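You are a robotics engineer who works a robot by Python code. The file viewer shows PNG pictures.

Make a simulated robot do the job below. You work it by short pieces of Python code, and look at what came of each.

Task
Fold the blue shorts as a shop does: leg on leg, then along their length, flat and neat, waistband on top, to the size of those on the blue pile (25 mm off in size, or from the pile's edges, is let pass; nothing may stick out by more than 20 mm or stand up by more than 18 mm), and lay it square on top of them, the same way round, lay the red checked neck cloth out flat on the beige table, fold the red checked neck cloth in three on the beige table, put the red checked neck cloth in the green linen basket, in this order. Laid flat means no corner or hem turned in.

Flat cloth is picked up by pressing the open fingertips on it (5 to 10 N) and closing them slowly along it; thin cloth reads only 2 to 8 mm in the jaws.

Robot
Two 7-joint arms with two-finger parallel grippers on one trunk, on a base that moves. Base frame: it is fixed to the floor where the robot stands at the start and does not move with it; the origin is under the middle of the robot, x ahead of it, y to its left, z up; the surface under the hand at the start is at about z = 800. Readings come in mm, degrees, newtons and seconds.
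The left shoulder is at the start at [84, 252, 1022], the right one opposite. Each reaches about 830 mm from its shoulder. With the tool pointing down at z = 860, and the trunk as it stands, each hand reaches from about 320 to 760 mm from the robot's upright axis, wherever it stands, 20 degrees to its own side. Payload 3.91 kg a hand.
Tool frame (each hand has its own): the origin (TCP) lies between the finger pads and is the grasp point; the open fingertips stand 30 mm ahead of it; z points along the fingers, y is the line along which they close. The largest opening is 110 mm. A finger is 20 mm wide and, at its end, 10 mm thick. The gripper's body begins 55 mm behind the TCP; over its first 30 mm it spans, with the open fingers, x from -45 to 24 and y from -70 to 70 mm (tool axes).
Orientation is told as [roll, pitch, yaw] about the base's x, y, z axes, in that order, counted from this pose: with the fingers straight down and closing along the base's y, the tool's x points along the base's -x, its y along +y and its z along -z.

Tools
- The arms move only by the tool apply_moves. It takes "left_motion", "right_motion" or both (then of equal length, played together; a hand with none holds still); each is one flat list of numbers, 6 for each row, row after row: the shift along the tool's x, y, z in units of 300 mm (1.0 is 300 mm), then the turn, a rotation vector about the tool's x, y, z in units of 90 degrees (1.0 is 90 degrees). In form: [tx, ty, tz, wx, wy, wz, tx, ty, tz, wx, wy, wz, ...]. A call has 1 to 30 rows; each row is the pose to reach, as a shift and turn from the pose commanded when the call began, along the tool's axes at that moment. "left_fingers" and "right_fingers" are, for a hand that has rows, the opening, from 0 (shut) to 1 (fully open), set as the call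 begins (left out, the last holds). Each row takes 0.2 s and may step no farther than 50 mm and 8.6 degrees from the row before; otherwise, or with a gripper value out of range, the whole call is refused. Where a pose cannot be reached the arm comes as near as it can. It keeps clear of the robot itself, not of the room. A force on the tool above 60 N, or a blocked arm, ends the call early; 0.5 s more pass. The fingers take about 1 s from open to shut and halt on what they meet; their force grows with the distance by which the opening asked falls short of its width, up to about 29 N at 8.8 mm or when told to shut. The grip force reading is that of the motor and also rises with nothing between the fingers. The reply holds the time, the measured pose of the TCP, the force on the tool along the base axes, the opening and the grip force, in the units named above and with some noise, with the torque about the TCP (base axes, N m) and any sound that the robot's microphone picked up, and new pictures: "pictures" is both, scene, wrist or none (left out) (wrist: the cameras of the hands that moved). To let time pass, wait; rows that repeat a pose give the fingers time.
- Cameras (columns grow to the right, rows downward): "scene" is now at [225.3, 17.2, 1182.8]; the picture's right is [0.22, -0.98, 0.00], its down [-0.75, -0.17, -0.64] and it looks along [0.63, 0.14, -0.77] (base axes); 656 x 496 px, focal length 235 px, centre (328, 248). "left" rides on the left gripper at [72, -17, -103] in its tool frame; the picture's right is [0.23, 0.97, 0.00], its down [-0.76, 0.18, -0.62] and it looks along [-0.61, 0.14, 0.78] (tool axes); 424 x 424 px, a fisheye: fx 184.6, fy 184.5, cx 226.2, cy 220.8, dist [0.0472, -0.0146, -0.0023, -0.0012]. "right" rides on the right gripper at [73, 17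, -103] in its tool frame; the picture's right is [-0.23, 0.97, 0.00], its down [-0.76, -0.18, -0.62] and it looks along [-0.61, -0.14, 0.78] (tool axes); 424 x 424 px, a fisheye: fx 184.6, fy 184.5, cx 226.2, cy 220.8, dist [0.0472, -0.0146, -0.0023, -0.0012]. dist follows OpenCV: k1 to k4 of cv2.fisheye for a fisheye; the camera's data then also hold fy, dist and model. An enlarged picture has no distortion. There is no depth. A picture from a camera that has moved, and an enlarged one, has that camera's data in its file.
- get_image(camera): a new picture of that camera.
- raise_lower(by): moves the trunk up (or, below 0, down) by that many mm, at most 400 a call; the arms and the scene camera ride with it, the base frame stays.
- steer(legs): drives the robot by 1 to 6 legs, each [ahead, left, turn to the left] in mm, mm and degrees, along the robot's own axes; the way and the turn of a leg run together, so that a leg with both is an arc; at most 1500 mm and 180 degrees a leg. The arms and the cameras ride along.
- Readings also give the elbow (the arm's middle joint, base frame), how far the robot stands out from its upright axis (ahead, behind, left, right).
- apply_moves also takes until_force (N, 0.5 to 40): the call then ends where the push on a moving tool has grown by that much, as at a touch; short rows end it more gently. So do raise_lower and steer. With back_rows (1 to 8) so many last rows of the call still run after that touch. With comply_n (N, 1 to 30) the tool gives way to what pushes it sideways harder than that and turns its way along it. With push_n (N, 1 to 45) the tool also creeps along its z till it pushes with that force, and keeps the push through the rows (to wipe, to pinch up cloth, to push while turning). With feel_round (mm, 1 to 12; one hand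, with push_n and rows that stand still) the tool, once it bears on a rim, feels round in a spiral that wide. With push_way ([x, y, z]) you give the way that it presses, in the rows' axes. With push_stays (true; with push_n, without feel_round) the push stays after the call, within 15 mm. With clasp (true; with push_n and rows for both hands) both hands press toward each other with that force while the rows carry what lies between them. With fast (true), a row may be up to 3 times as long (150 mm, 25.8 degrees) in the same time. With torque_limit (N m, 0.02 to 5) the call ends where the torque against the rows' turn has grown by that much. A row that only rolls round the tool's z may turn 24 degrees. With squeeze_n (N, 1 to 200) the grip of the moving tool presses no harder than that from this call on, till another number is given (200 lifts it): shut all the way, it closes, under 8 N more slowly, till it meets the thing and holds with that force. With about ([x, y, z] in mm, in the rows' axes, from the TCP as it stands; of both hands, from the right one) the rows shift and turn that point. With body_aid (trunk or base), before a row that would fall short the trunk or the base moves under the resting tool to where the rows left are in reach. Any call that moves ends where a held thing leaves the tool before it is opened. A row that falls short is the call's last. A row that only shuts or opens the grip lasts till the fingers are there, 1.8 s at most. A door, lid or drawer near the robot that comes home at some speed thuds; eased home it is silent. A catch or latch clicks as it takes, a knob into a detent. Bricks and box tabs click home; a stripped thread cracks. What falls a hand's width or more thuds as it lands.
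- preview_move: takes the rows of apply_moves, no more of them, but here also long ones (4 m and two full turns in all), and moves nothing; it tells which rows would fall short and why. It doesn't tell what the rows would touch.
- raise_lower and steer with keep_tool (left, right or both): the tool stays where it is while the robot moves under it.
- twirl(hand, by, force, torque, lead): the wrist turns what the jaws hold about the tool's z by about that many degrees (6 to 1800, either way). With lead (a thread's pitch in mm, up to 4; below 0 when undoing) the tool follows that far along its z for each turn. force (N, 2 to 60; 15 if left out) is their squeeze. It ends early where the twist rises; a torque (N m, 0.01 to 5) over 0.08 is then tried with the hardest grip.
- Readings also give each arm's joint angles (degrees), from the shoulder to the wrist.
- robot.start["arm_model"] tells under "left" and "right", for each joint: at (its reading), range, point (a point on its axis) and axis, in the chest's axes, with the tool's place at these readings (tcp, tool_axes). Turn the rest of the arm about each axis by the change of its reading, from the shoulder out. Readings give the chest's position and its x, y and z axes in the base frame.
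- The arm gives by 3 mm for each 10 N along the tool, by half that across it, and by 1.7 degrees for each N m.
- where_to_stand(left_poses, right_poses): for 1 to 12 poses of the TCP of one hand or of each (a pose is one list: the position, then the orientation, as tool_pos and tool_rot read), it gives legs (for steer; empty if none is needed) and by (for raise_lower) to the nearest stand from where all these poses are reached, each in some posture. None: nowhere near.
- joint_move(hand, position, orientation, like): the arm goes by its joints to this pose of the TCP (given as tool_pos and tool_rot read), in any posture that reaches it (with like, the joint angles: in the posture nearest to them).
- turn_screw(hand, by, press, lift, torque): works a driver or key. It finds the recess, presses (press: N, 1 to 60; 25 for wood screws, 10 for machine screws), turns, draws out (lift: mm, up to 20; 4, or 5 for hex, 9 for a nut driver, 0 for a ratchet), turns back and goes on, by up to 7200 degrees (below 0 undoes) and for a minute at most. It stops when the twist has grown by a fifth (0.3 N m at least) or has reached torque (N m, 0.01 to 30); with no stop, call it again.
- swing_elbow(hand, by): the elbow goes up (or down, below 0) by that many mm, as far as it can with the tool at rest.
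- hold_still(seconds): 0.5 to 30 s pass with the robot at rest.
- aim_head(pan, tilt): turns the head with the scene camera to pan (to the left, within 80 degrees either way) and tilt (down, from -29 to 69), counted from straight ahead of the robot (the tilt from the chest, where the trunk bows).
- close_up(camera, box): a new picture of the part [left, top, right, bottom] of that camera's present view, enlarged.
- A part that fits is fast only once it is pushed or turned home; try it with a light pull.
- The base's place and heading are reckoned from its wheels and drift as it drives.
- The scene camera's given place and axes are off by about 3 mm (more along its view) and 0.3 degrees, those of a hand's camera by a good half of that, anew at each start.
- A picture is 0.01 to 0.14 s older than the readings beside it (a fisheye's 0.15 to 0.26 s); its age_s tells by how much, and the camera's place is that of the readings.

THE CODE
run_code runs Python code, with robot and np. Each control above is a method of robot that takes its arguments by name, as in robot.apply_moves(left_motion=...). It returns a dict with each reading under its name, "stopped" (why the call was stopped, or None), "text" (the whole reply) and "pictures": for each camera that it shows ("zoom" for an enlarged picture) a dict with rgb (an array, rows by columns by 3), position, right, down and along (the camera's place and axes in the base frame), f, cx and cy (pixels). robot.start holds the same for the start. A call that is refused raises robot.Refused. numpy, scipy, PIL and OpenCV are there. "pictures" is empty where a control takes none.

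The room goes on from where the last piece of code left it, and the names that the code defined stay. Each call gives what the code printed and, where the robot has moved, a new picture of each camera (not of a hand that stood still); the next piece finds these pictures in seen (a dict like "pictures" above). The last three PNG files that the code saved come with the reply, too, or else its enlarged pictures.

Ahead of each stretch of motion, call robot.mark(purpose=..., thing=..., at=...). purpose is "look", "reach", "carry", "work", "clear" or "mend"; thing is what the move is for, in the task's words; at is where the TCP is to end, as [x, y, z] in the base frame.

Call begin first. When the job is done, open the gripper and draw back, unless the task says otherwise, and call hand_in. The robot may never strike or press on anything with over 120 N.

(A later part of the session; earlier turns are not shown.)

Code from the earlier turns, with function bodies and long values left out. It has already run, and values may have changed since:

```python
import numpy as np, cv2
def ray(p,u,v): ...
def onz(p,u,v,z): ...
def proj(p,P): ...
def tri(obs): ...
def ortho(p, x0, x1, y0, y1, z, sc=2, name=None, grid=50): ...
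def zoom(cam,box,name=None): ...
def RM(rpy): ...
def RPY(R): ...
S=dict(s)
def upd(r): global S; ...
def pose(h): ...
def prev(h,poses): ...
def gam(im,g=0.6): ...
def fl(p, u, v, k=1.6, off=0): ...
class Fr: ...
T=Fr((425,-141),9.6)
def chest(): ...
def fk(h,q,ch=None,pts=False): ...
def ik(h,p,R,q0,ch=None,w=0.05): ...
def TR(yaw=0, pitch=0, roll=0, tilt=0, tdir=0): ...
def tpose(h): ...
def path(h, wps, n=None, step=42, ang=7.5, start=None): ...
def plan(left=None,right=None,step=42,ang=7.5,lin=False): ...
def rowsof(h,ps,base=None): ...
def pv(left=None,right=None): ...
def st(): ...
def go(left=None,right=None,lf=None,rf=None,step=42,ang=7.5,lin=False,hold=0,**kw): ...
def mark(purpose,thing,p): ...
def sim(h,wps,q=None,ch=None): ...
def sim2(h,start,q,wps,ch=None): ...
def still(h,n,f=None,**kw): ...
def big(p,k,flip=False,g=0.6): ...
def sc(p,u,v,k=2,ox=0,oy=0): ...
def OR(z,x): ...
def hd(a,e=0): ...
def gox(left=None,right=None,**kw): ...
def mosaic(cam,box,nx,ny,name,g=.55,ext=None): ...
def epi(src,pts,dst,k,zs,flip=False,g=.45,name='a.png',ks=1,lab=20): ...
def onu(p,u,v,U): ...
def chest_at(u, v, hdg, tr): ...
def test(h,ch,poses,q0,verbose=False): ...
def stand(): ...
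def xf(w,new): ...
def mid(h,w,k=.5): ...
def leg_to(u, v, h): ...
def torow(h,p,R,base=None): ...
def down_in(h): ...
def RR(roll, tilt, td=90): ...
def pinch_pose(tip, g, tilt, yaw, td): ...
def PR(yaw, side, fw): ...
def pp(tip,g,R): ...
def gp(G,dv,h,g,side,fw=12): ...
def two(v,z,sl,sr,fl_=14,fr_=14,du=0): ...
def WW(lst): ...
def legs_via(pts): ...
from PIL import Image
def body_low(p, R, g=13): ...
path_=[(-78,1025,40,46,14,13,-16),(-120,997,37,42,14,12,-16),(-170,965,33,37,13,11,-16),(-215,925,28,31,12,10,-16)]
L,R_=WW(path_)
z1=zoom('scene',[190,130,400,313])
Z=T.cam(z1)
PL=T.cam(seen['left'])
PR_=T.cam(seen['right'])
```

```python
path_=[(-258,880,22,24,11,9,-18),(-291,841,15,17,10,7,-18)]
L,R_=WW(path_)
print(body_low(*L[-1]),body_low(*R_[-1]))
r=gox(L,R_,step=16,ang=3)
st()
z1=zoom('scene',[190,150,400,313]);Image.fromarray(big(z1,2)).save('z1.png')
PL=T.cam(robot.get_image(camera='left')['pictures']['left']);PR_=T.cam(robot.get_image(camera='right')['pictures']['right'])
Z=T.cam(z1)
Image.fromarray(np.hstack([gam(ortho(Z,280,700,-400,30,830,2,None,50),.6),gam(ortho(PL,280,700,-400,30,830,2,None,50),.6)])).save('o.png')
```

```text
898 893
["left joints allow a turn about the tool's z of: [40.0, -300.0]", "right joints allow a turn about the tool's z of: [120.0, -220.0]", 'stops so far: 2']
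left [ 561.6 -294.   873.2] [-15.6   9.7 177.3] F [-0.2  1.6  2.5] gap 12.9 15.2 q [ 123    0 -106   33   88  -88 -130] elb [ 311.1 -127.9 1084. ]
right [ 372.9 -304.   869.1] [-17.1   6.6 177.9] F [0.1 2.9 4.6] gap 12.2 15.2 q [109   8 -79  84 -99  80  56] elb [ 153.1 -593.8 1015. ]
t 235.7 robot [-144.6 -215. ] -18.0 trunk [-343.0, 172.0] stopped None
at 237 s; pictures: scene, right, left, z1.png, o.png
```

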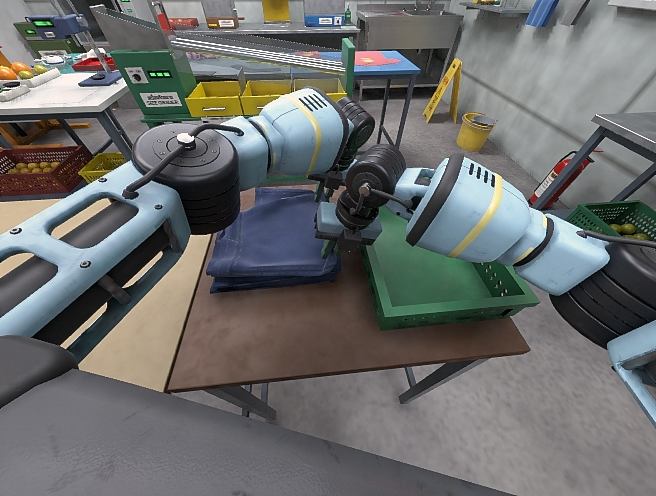

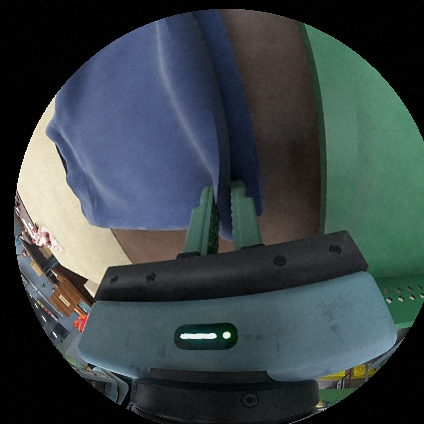

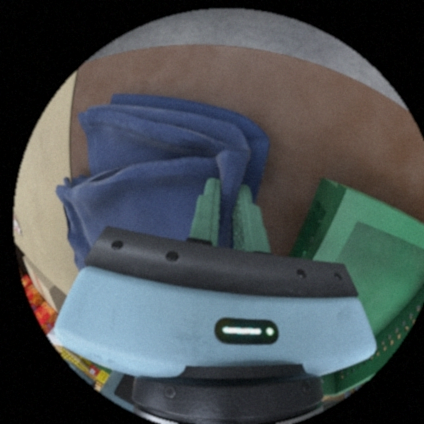

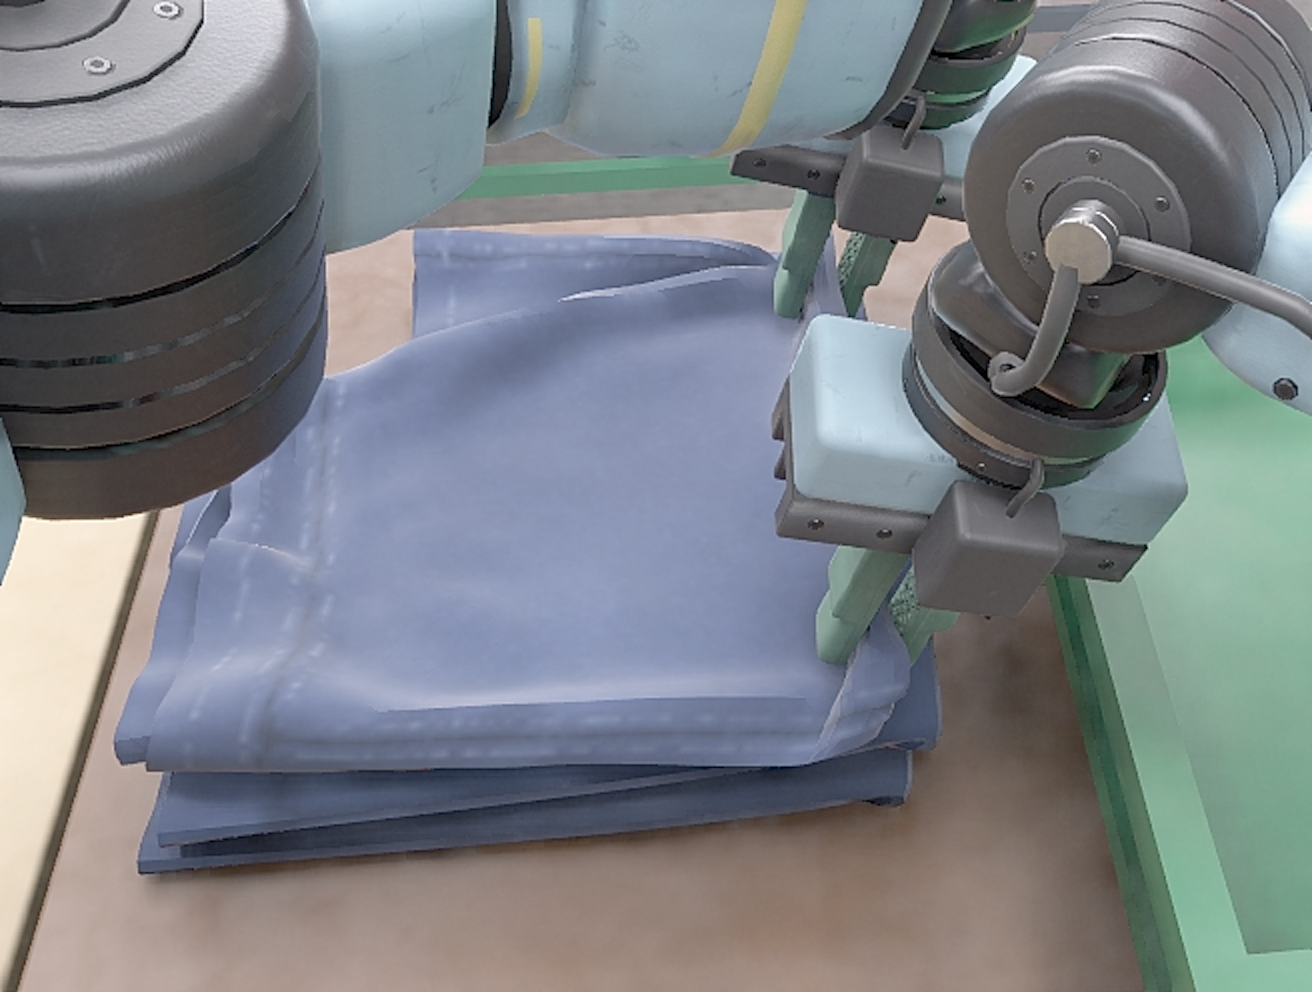

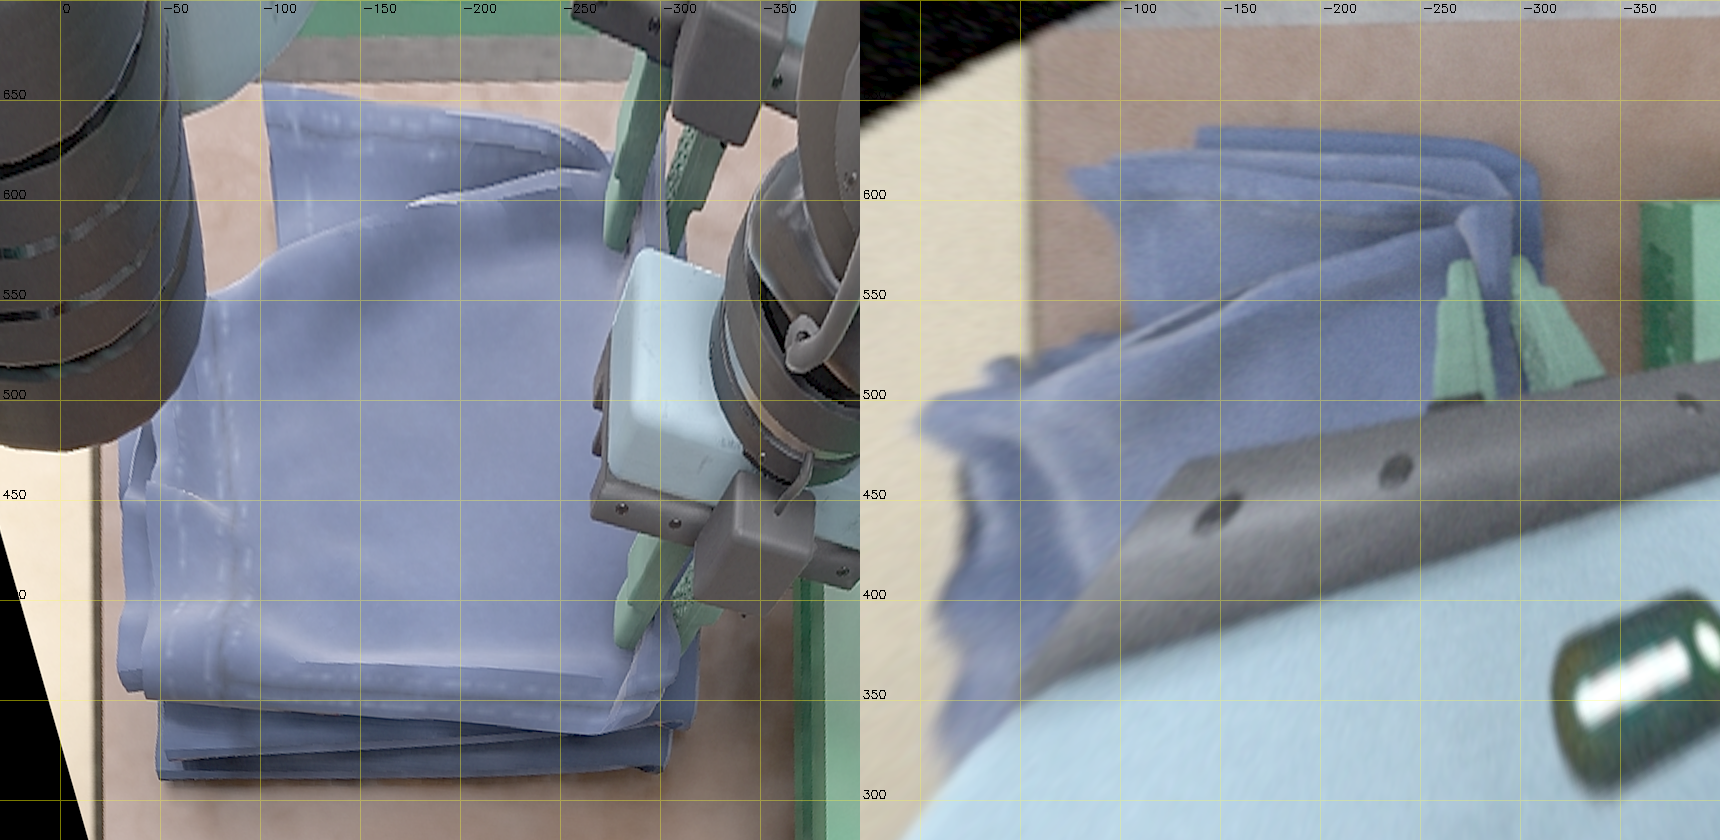

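```python
zl=zoom('left',[40,70,290,290]);zr=zoom('right',[30,60,280,260])
Image.fromarray(big(zl,2.4)).save('zl.png'); Image.fromarray(big(zr,2.4)).save('zr.png')
ZL=T.cam(zl);ZR=T.cam(zr)
print(ZL['position'],ZR['position'],Z['position'])
```

```text
[ 614.3 -308.2  987.2] [ 432.  -354.9  971.2] [  58.2 -262.2 1244.8]
at 240 s; pictures: zl.png, zr.png
```

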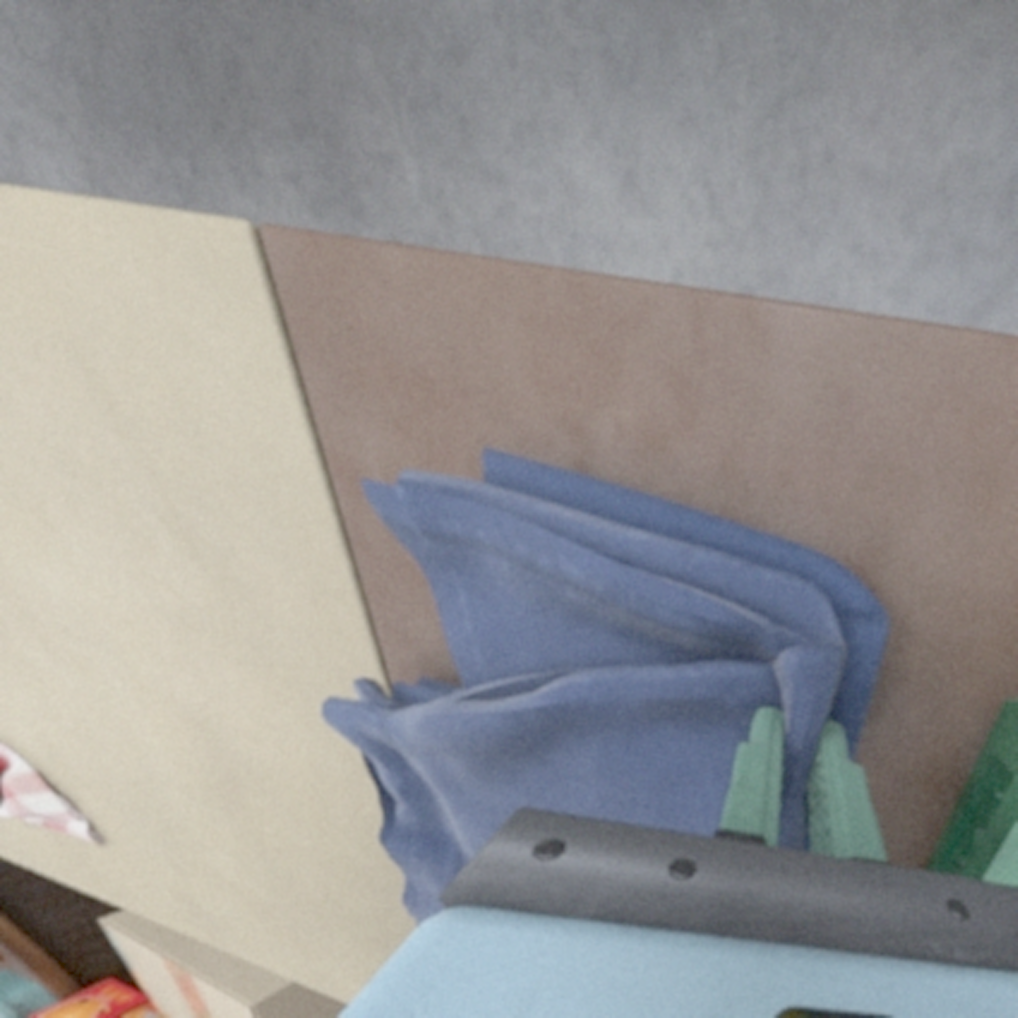

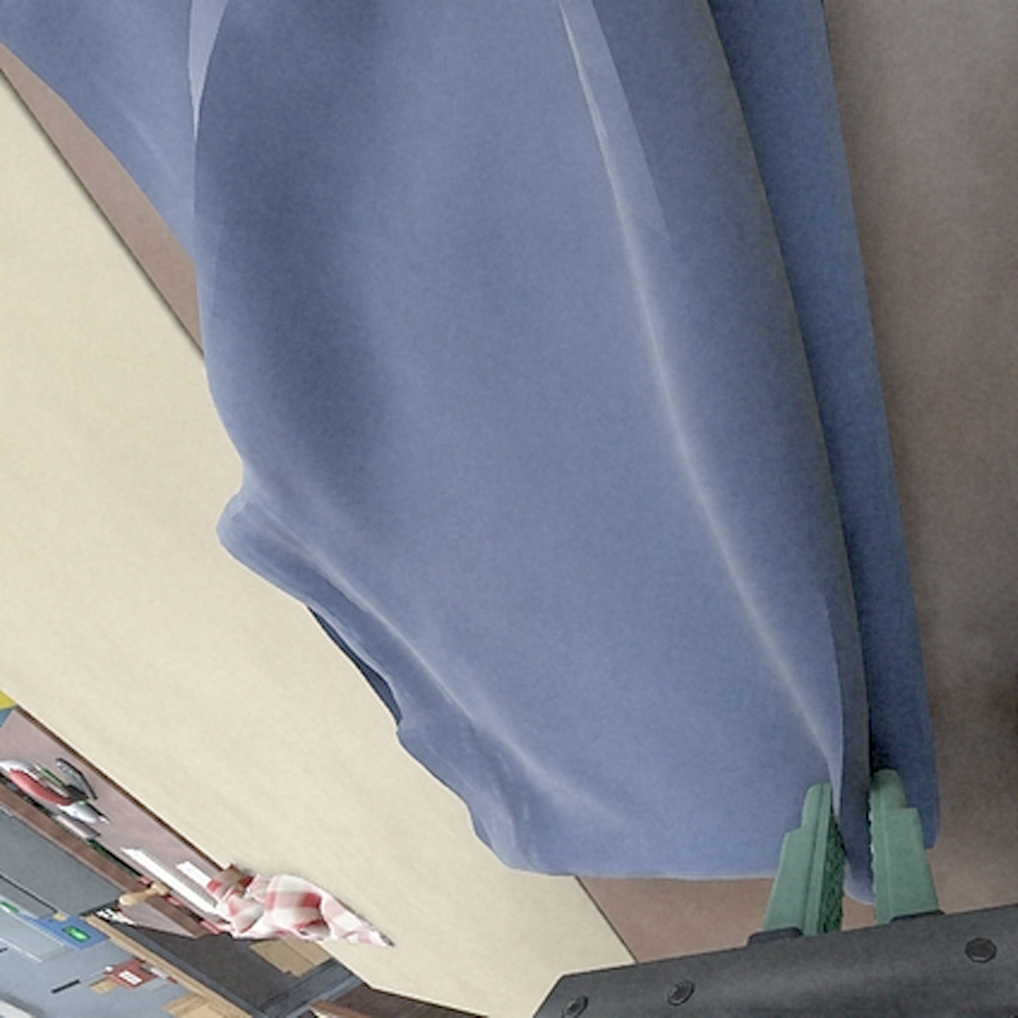

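```python
k=2.4
print('hem far corner',tri([sc(Z,413,230),sc(ZL,363,480,k)]))
print('waist far bump',tri([sc(ZL,323,708,k),sc(ZR,218,530,k)]))
print('waist ridge',tri([sc(Z,210,541),sc(ZR,400,735,k)]))
print('waist near corner',tri([sc(Z,147,760),sc(ZR,505,865,k)]))
for z in (830,840,850): print(z,onz(*sc(Z,147,770),z).round(),onz(*sc(Z,815,762),z).round(),onz(*sc(ZR,575,876,k),z).round(),onz(*sc(ZR,770,878,k),z).round())
```

```text
hem far corner (array([ 615.9, -112.7,  857. ]), [1.7827737608617362, 1.7827737608616685])
waist far bump (array([516.5, -61.8, 858.8]), [2.12659415165177, 2.126594151651717])
waist ridge (array([435. , -56. , 851.6]), [1.6728974173048219, 1.672897417304833])
waist near corner (array([348. , -47.6, 844.6]), [3.1336740320638565, 3.1336740320638596])
830 [351. -43. 830.] [ 333. -273.  830.] [329. -75. 830.] [ 328. -231.  830.]
840 [344. -49. 840.] [ 327. -272.  840.] [337. -94. 840.] [ 336. -240.  840.]
850 [337. -54. 850.] [ 320. -272.  850.] [ 344. -114.  850.] [ 343. -248.  850.]
at 240 s; pictures: none, as the robot has not moved
```

```python
L,R_=WW([(-295,843,14,15,10,7,-12)])
gox(L,R_,step=10)
def two2(v,z,s,g,du,fl_=10,fr_=7): return pp([585+du,v+10,z+4],g,PR(-180,s,fl_)),pp([395+du,v,z],g,PR(-180,s,fr_))
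a=[two2(-296,844,8,32,-12),two2(-303,846,3,32,-12),two2(-306,900,0,32,-12)]
mark('clear','blue shorts',a[-1][1][0])
r=gox([x[0] for x in a[:2]],[x[1] for x in a[:2]],lf=32,rf=32,step=6,ang=3,squeeze_n=200)
r=gox([a[2][0]],[a[2][1]],step=25)
st()
z1=zoom('scene',[190,150,400,313]);Image.fromarray(big(z1,2)).save('z1.png')
zl=zoom('left',[40,70,290,290]);zr=zoom('right',[30,60,280,260])
Image.fromarray(big(zl,2.4)).save('zl.png'); Image.fromarray(big(zr,2.4)).save('zr.png')
```

```text
["left joints allow a turn about the tool's z of: [40.0, -300.0]", "right joints allow a turn about the tool's z of: [120.0, -220.0]", 'stops so far: 2']
["left joints allow a turn about the tool's z of: [40.0, -300.0]", "right joints allow a turn about the tool's z of: [130.0, -230.0]", 'stops so far: 2']
["left joints allow a turn about the tool's z of: [40.0, -300.0]", "right joints allow a turn about the tool's z of: [120.0, -230.0]", 'stops so far: 2']
left [ 568.  -312.4  933.3] [  -0.1   10.2 -179.9] F [-0.4 -0.8  0.2] gap 31.8 0.0 q [ 129    8 -100   42   93  -83 -127] elb [ 323.   -87.2 1116.9]
right [ 379.2 -321.9  929.5] [ -0.1   7.1 179.9] F [ 0.   0.  -0.2] gap 31.8 0.1 q [120   2 -81  79 -99  94  58] elb [ 169.9 -565.3 1076. ]
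t 242.5 robot [-144.6 -215.1] -18.1 trunk [-343.0, 172.0] stopped None
at 242 s; pictures: scene, right, left, z1.png, zl.png, zr.png
```

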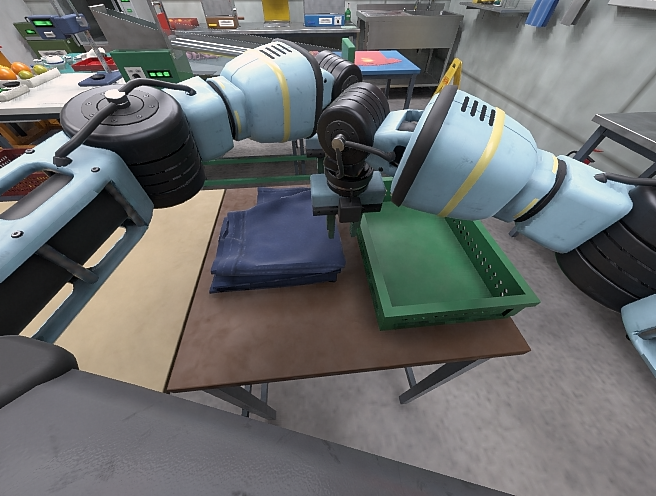

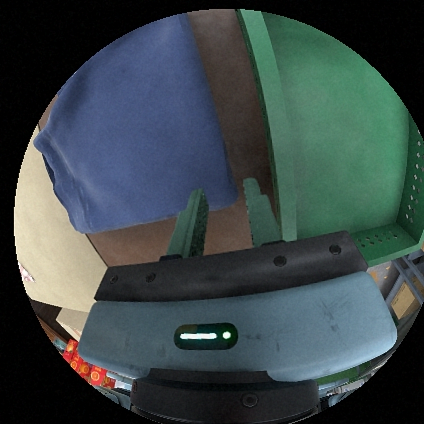

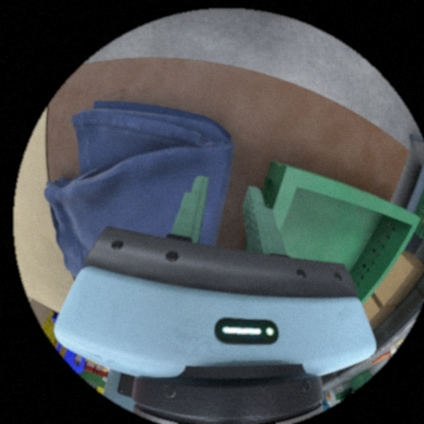

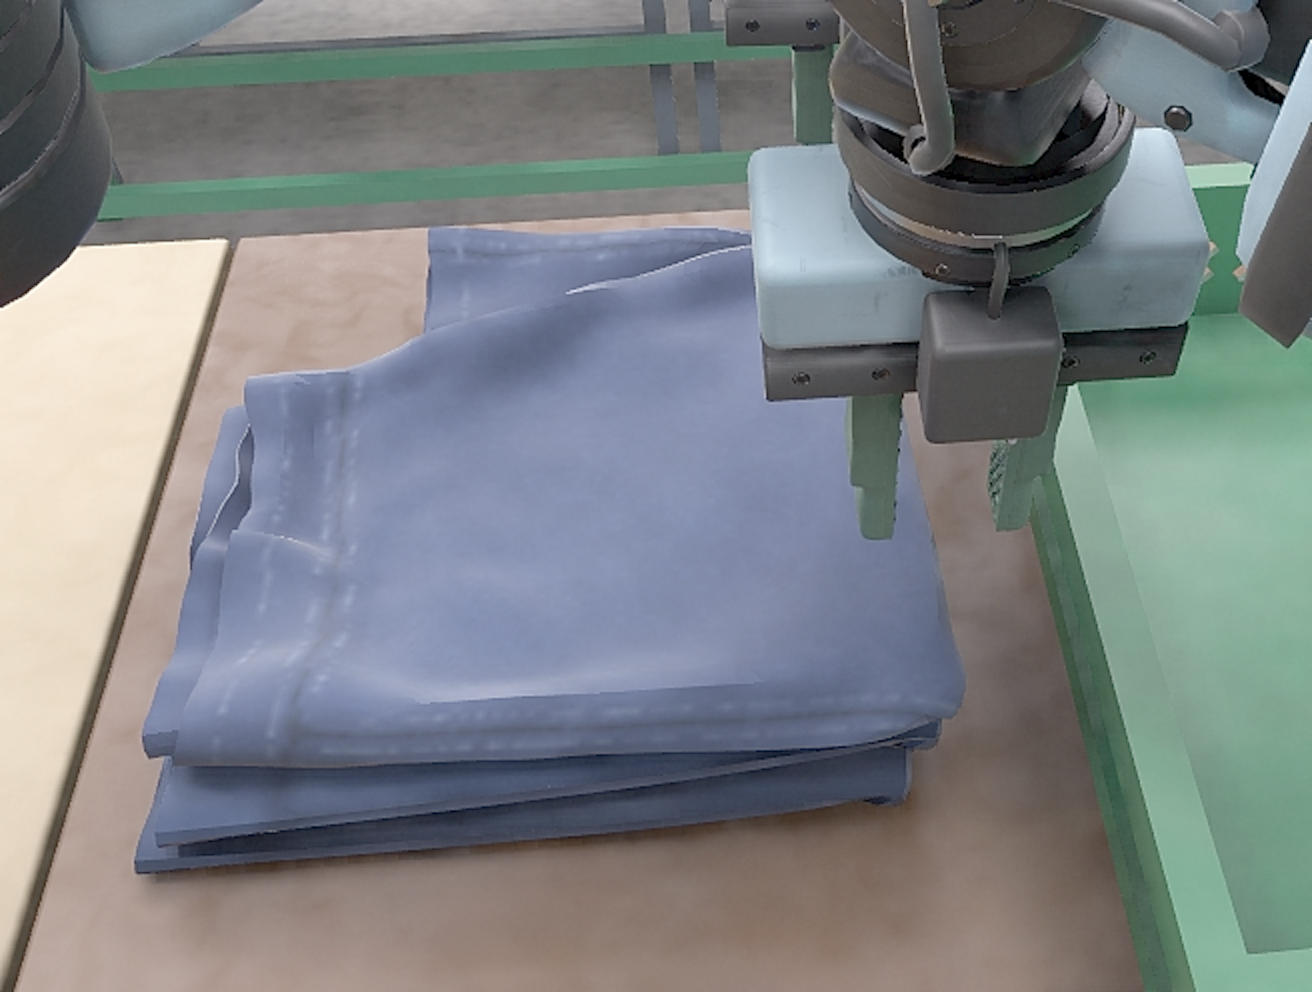

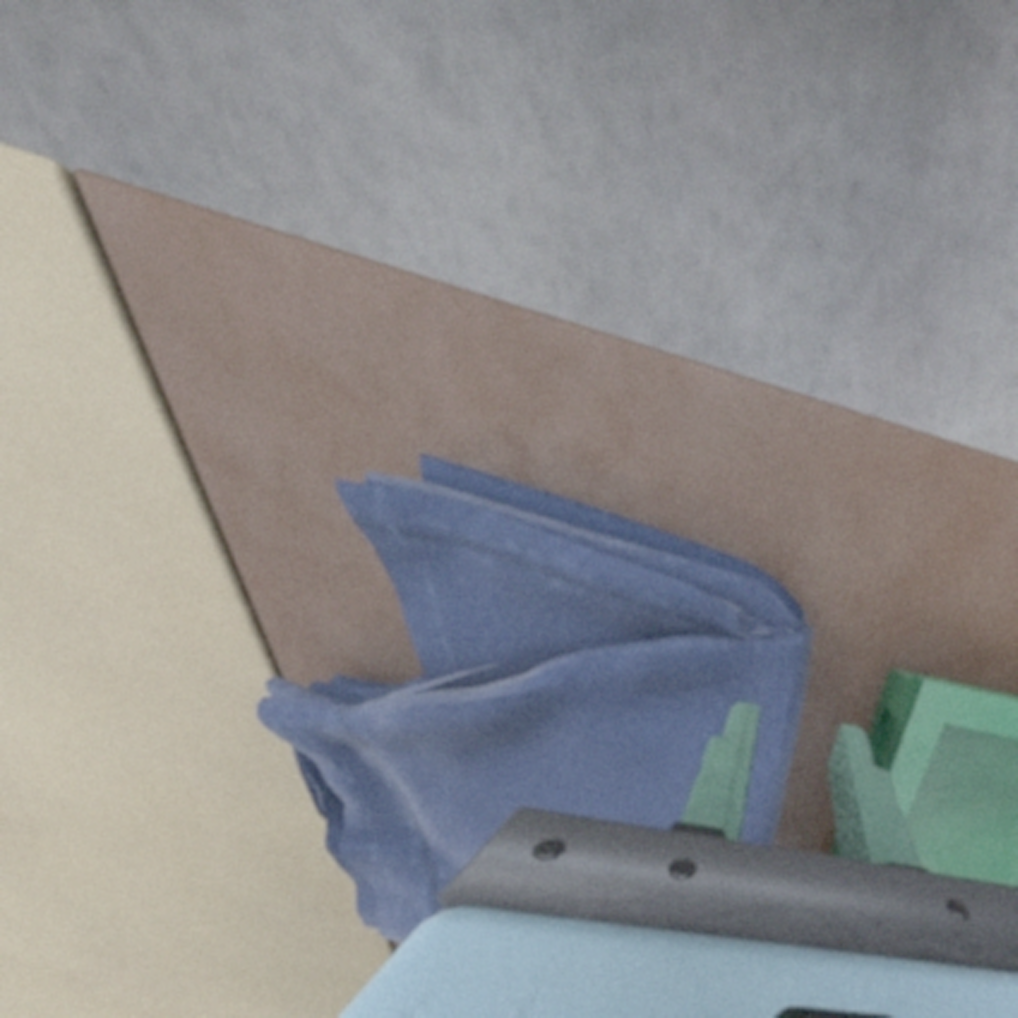

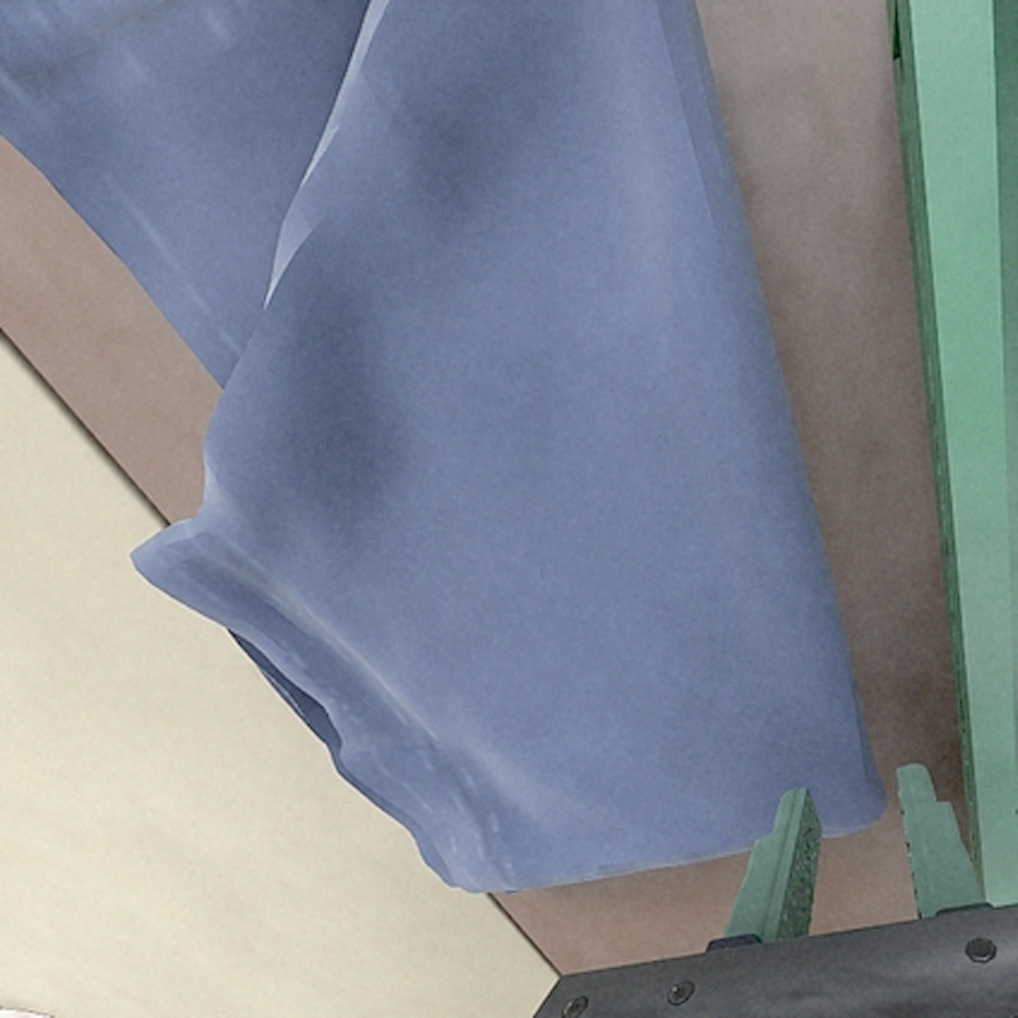

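```python
Z=T.cam(z1);ZL=T.cam(zl);ZR=T.cam(zr)
def P_(n,obs):
    p,e=tri(obs);print(n,p.round(),np.round(e,1))
P_('hem far corner',[sc(Z,429,228),sc(ZL,336,481,k)])
P_('waist far corner',[sc(Z,246,380),sc(ZL,259,708,k),sc(ZR,131,555,k)])
P_('waist ridge',[sc(Z,231,531),sc(ZL,328,845,k),sc(ZR,337,772,k)])
P_('waist near corner',[sc(Z,174,755),sc(ZR,455,886,k)])
P_('fold near corner',[sc(Z,962,706),sc(ZR,884,815,k)])
P_('side crease start',[sc(Z,566,293),sc(ZR,267,307,k)])
P_('band far end',[sc(Z,350,371),sc(ZR,203,510,k),sc(ZL,345,708,k)])
for z in(835,842,850): print(z,onz(*sc(ZL,809,630,k),z).round(),onz(*sc(Z,143,748),z).round(),onz(*sc(Z,226,409),z).round())
Image.fromarray(np.hstack([gam(ortho(Z,280,700,-400,30,838,2,None,50),.6),gam(ortho(ZL,280,700,-400,30,838,2,None,50),.6)])).save('o.png')
Image.fromarray(gam(ortho(ZR,280,700,-400,30,838,2,None,50),.6)).save('o2.png')
```

```text
hem far corner [ 619. -119.  856.] [0.4 0.4]
waist far corner [519. -60. 858.] [3.2 3.7 5.5]
waist ridge [434. -66. 859.] [0.5 1.9 1.5]
waist near corner [353. -54. 840.] [4. 4.]
fold near corner [ 344. -326.  840.] [0.1 0.1]
side crease start [ 552. -186.  866.] [0.9 0.9]
band far end [525. -98. 855.] [1.8 5.1 3.8]
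835 [ 607. -314.  835.] [356. -44. 835.] [529. -39. 835.]
842 [ 608. -314.  842.] [351. -48. 842.] [520. -43. 842.]
850 [ 608. -313.  850.] [345. -52. 850.] [511. -48. 850.]
at 242 s; pictures: o.png, o2.png
```

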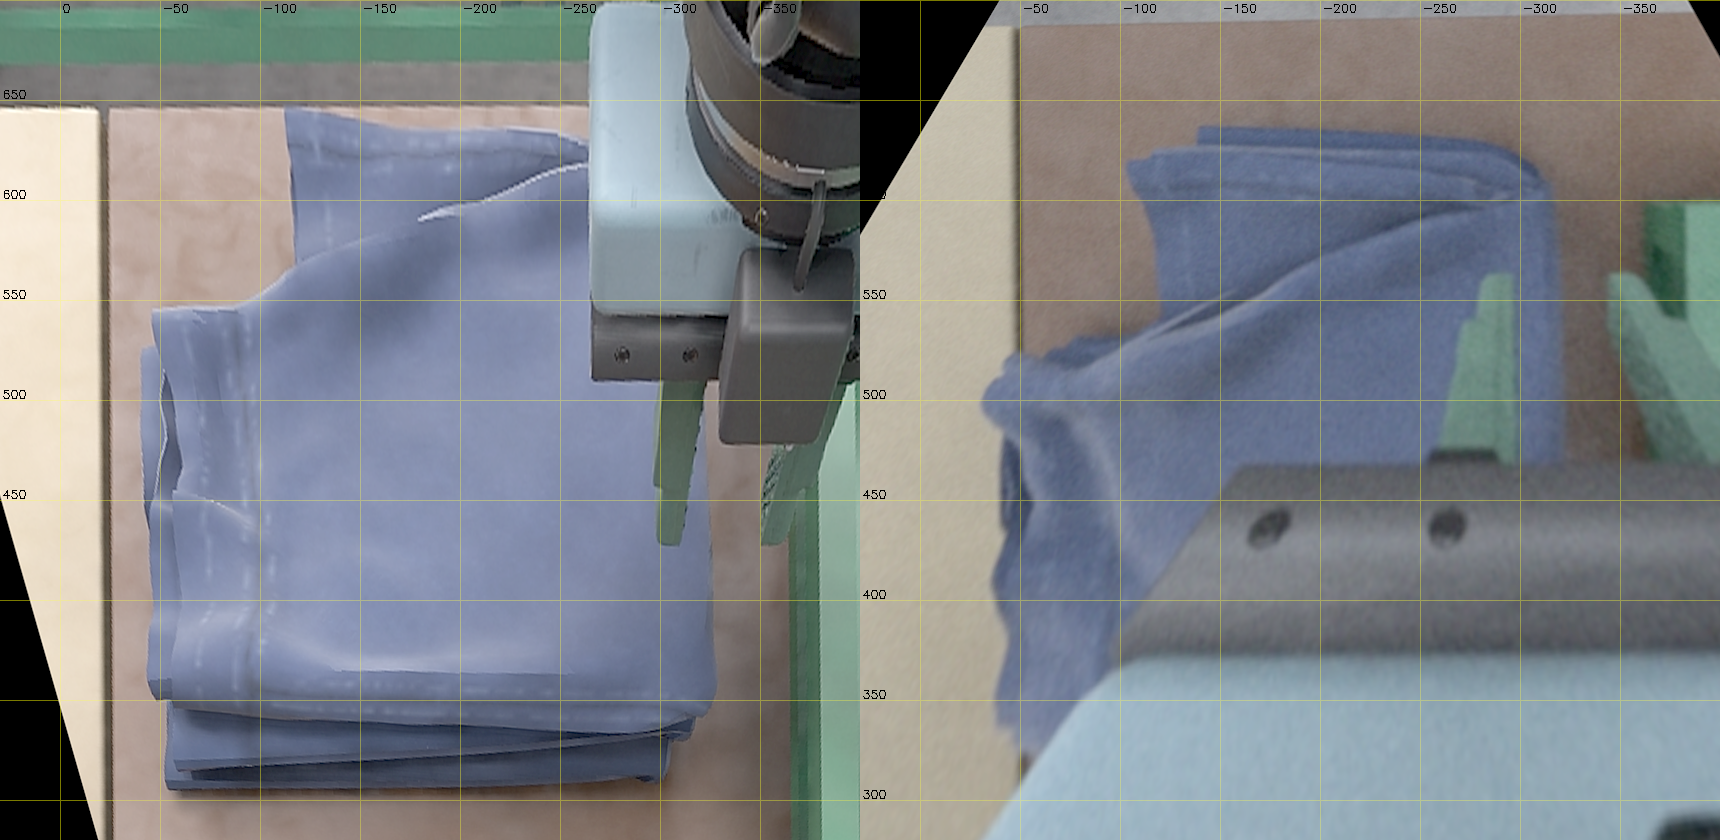

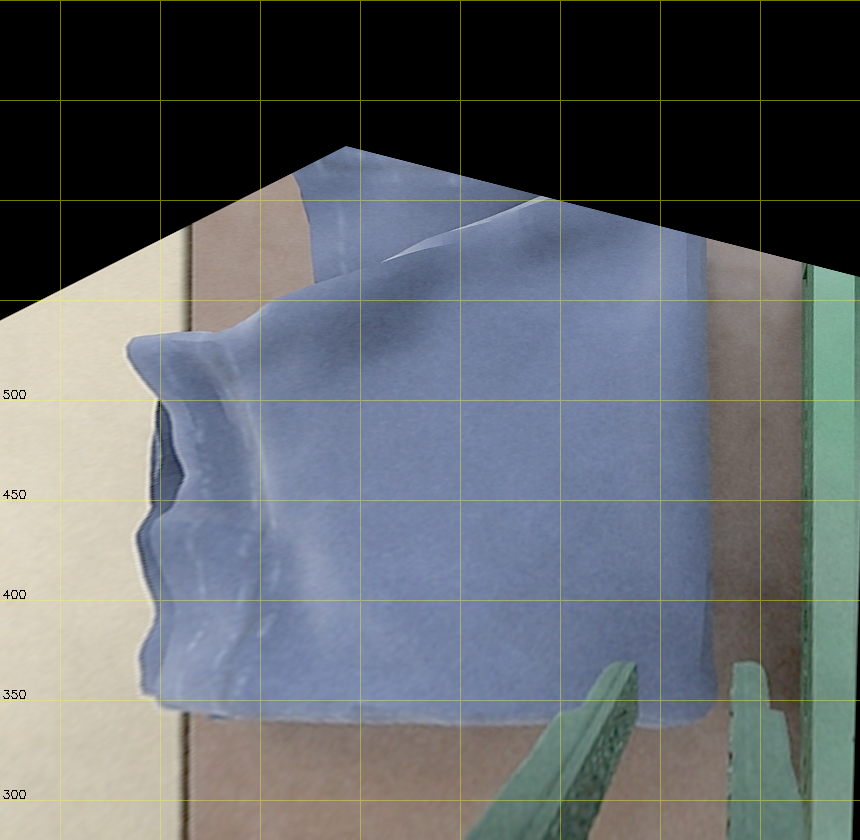

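```python
def curve3(pa,ka,A,pb,kb,B,zr=(815,890)):
    B=np.array(B,float);t=np.linspace(0,len(B)-1,400);Bd=np.stack([np.interp(t,range(len(B)),B[:,i]) for i in(0,1)],1)
    Bd=(Bd+.5)/kb-.5
    out=[]
    for a in A:
        zs=np.arange(*zr,0.5);Ps=np.array([onz(*sc(pa,*a,ka),z) for z in zs]);uv=proj(pb,Ps)
        d=np.linalg.norm(uv[:,None]-Bd[None],axis=2).min(1);i=d.argmin();out.append(Ps[i]);print(a,Ps[i].round(),round(d[i],1))
    return out
o=curve3(Z,2,[(246,380),(300,374),(350,371),(390,352),(425,333),(480,315),(530,302),(566,292),(620,277),(680,257),(748,245)],ZL,2.4,[(259,705),(300,702),(345,708),(400,697),(450,688),(500,677),(560,655),(620,643),(700,635),(760,638),(809,630)])
print('leg edge')
o=curve3(Z,2,[(429,228),(480,230),(540,233),(600,231),(660,229),(715,227)],ZL,2.4,[(336,481),(370,477),(420,487),(500,515),(580,545),(660,575),(740,606),(770,628)])
print('waist edge')
o=curve3(Z,2,[(246,385),(250,440),(252,490),(238,528),(226,560),(215,620),(198,670),(180,720),(174,755)],ZR,2.4,[(131,555),(170,590),(228,628),(270,665),(320,708),(339,745),(337,772),(380,808),(415,835),(435,870),(455,886)])
```

```text
(246, 380) [517. -58. 860.] 3.3
(300, 374) [522. -77. 857.] 0.2
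(350, 371) [523. -97. 856.] 0.1
(390, 352) [ 530. -113.  859.] 0.3
(425, 333) [ 537. -127.  862.] 0.1
(480, 315) [ 546. -149.  863.] 0.2
(530, 302) [ 554. -169.  862.] 0.1
(566, 292) [ 562. -184.  860.] 0.3
(620, 277) [ 575. -206.  856.] 0.3
(680, 257) [ 585. -232.  858.] 0.2
(748, 245) [ 595. -263.  855.] 0.2
leg edge
(429, 228) [ 619. -119.  856.] 1.4
(480, 230) [ 624. -140.  850.] 0.1
(540, 233) [ 623. -167.  848.] 0.4
(600, 231) [ 620. -195.  849.] 0.2
(660, 229) [ 617. -223.  850.] 0.3
(715, 227) [ 615. -248.  852.] 0.0
waist edge
(246, 385) [525. -53. 850.] 1.6
(250, 440) [499. -57. 844.] 0.3
(252, 490) [472. -62. 842.] 0.2
(238, 528) [453. -60. 840.] 0.1
(226, 560) [423. -66. 855.] 0.2
(215, 620) [399. -65. 850.] 0.2
(198, 670) [374. -65. 854.] 0.1
(180, 720) [357. -61. 848.] 0.6
(174, 755) [351. -56. 837.] 7.4
at 242 s; pictures: none, as the robot has not moved
```

```python
_go=go
def quiet(r):
    extra=[l for l in r['text'].split('\n') if not any(l.startswith(x) for x in('time','left_','right_','trunk t','robot x','stands','chest','head','left joints','right joints','stops so'))]
    if extra: print(extra)
def go(left=None,right=None,lf=None,rf=None,step=42,ang=7.5,lin=False,hold=0,**kw):
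    pl=plan(left,right,step,ang,lin)
    for h in pl: pl[h]+= [pl[h][-1]]*hold
    n=len(next(iter(pl.values()))); k=int(np.ceil(n/30)); m=int(np.ceil(n/k))
    for i in range(0,n,m):
        a={h+'_motion':rowsof(h,ps[i:i+m]) for h,ps in pl.items()}
        if lf is not None and 'left' in pl: a['left_fingers']=lf/110
        if rf is not None and 'right' in pl: a['right_fingers']=rf/110
        r=upd(robot.apply_moves(**a,**kw)); quiet(r)
        if r['stopped']: break
    return r
def still(h,n,f=None,**kw):
    a={h+'_motion':[0.]*6*n}
    if f is not None: a[h+'_fingers']=f/110
    r=upd(robot.apply_moves(**a,**kw)); quiet(r); return r
def tipw(u,v,z,R): return (np.array([u,v,z],float)-30*R[:,2],R)
def tip(h):
    p,R=tpose(h);return p+30*R[:,2]
def press(h,n=20,rows=4):
    r=still(h,rows,push_n=n,push_way=down_in(h)); print('pressed',h,tip(h).round(1),np.round(S[h+'_force'] if h+'_force' in S else 0,1)); return r
print([k_ for k_ in S.keys()])
Rp=TR(-157,tilt=4,tdir=-23+0)
print(Rp.round(2))
w=[tipw(522,-112,880,Rp),tipw(519,-100,843,Rp)]
print(pv(w,None))
```

```text
['stopped', 'text', 'time', 'left_tool_pos', 'left_tool_rot', 'left_wrist_force', 'left_ft_torque', 'left_finger_gap', 'left_gripper_force', 'left_joint angles', 'left_elbow', 'right_tool_pos', 'right_tool_rot', 'right_wrist_force', 'right_ft_torque', 'right_finger_gap', 'right_gripper_force', 'right_joint angles', 'right_elbow', 'trunk travel left (down, up)', 'robot x, y, heading', 'stands out', 'chest position', 'chest axes', 'head pan, tilt', 'pictures', 'arm_model', "right joints allow a turn about the tool's z of", "left joints allow a turn about the tool's z of", 'stopped in row 4 (left hand)', 'left_mean force', 'right_mean force', 'left hand out of reach, approached as far as the arm can', 'stopped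 in row 5 (left hand)', 'stops so far', 'stopped in leg 1', 'stopped in row 5 (right hand)', 'stopped in row 4 (right hand)', 'stopped in row 2 (right hand)', 'stopped in row 3 (left hand)', 'stopped in leg 3']
[[ 0.9  0.4  0.1]
 [ 0.4 -0.9 -0. ]
 [ 0.1  0.1 -1. ]]
every row is in reach
at 242 s; pictures: scene
```

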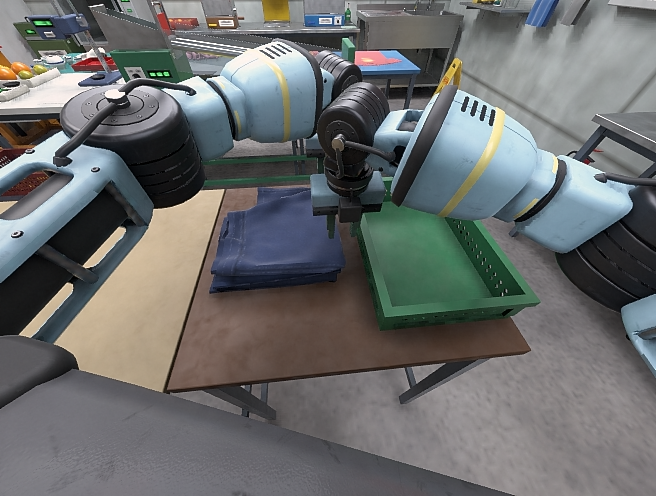

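```python
def press(h,n=20,rows=4):
    r=still(h,rows,push_n=n,push_way=down_in(h)); print('pressed',h,tip(h).round(1),np.round(S[h+'_wrist_force'],1)); return r
Rp=TR(-157,tilt=4,tdir=23)
mark('work','blue shorts',[566,-212,865])
gox([tipw(566,-216,872,Rp),tipw(564,-212,843,Rp)],None,lf=46,step=30)
press('left',18)
gox([tipw(560,-205,876,Rp),tipw(522,-108,876,Rp),tipw(519,-101,843,Rp)],None,step=30)
press('left',18)
gox([tipw(525,-101,890,Rp)],None,step=30)
def shots(box=[190,150,400,313],lb=[60,70,310,290],rb=[30,60,280,260]):
    global z1,zl,zr,Z,ZL,ZR
    z1=zoom('scene',box);Image.fromarray(big(z1,2)).save('z1.png')
    zl=zoom('left',lb);zr=zoom('right',rb)
    Image.fromarray(big(zl,2.4)).save('zl.png'); Image.fromarray(big(zr,2.4)).save('zr.png')
    Z=T.cam(z1);ZL=T.cam(zl);ZR=T.cam(zr)
shots(lb=[100,40,380,300])
```

```text
pressed left [ 564.4 -212.5  841.3] [-1.9 -0.7 18.8]
pressed left [ 518.9 -101.6  841.3] [ 0.1  0.  16.8]
at 249 s; pictures: scene, left, z1.png, zl.png, zr.png
```

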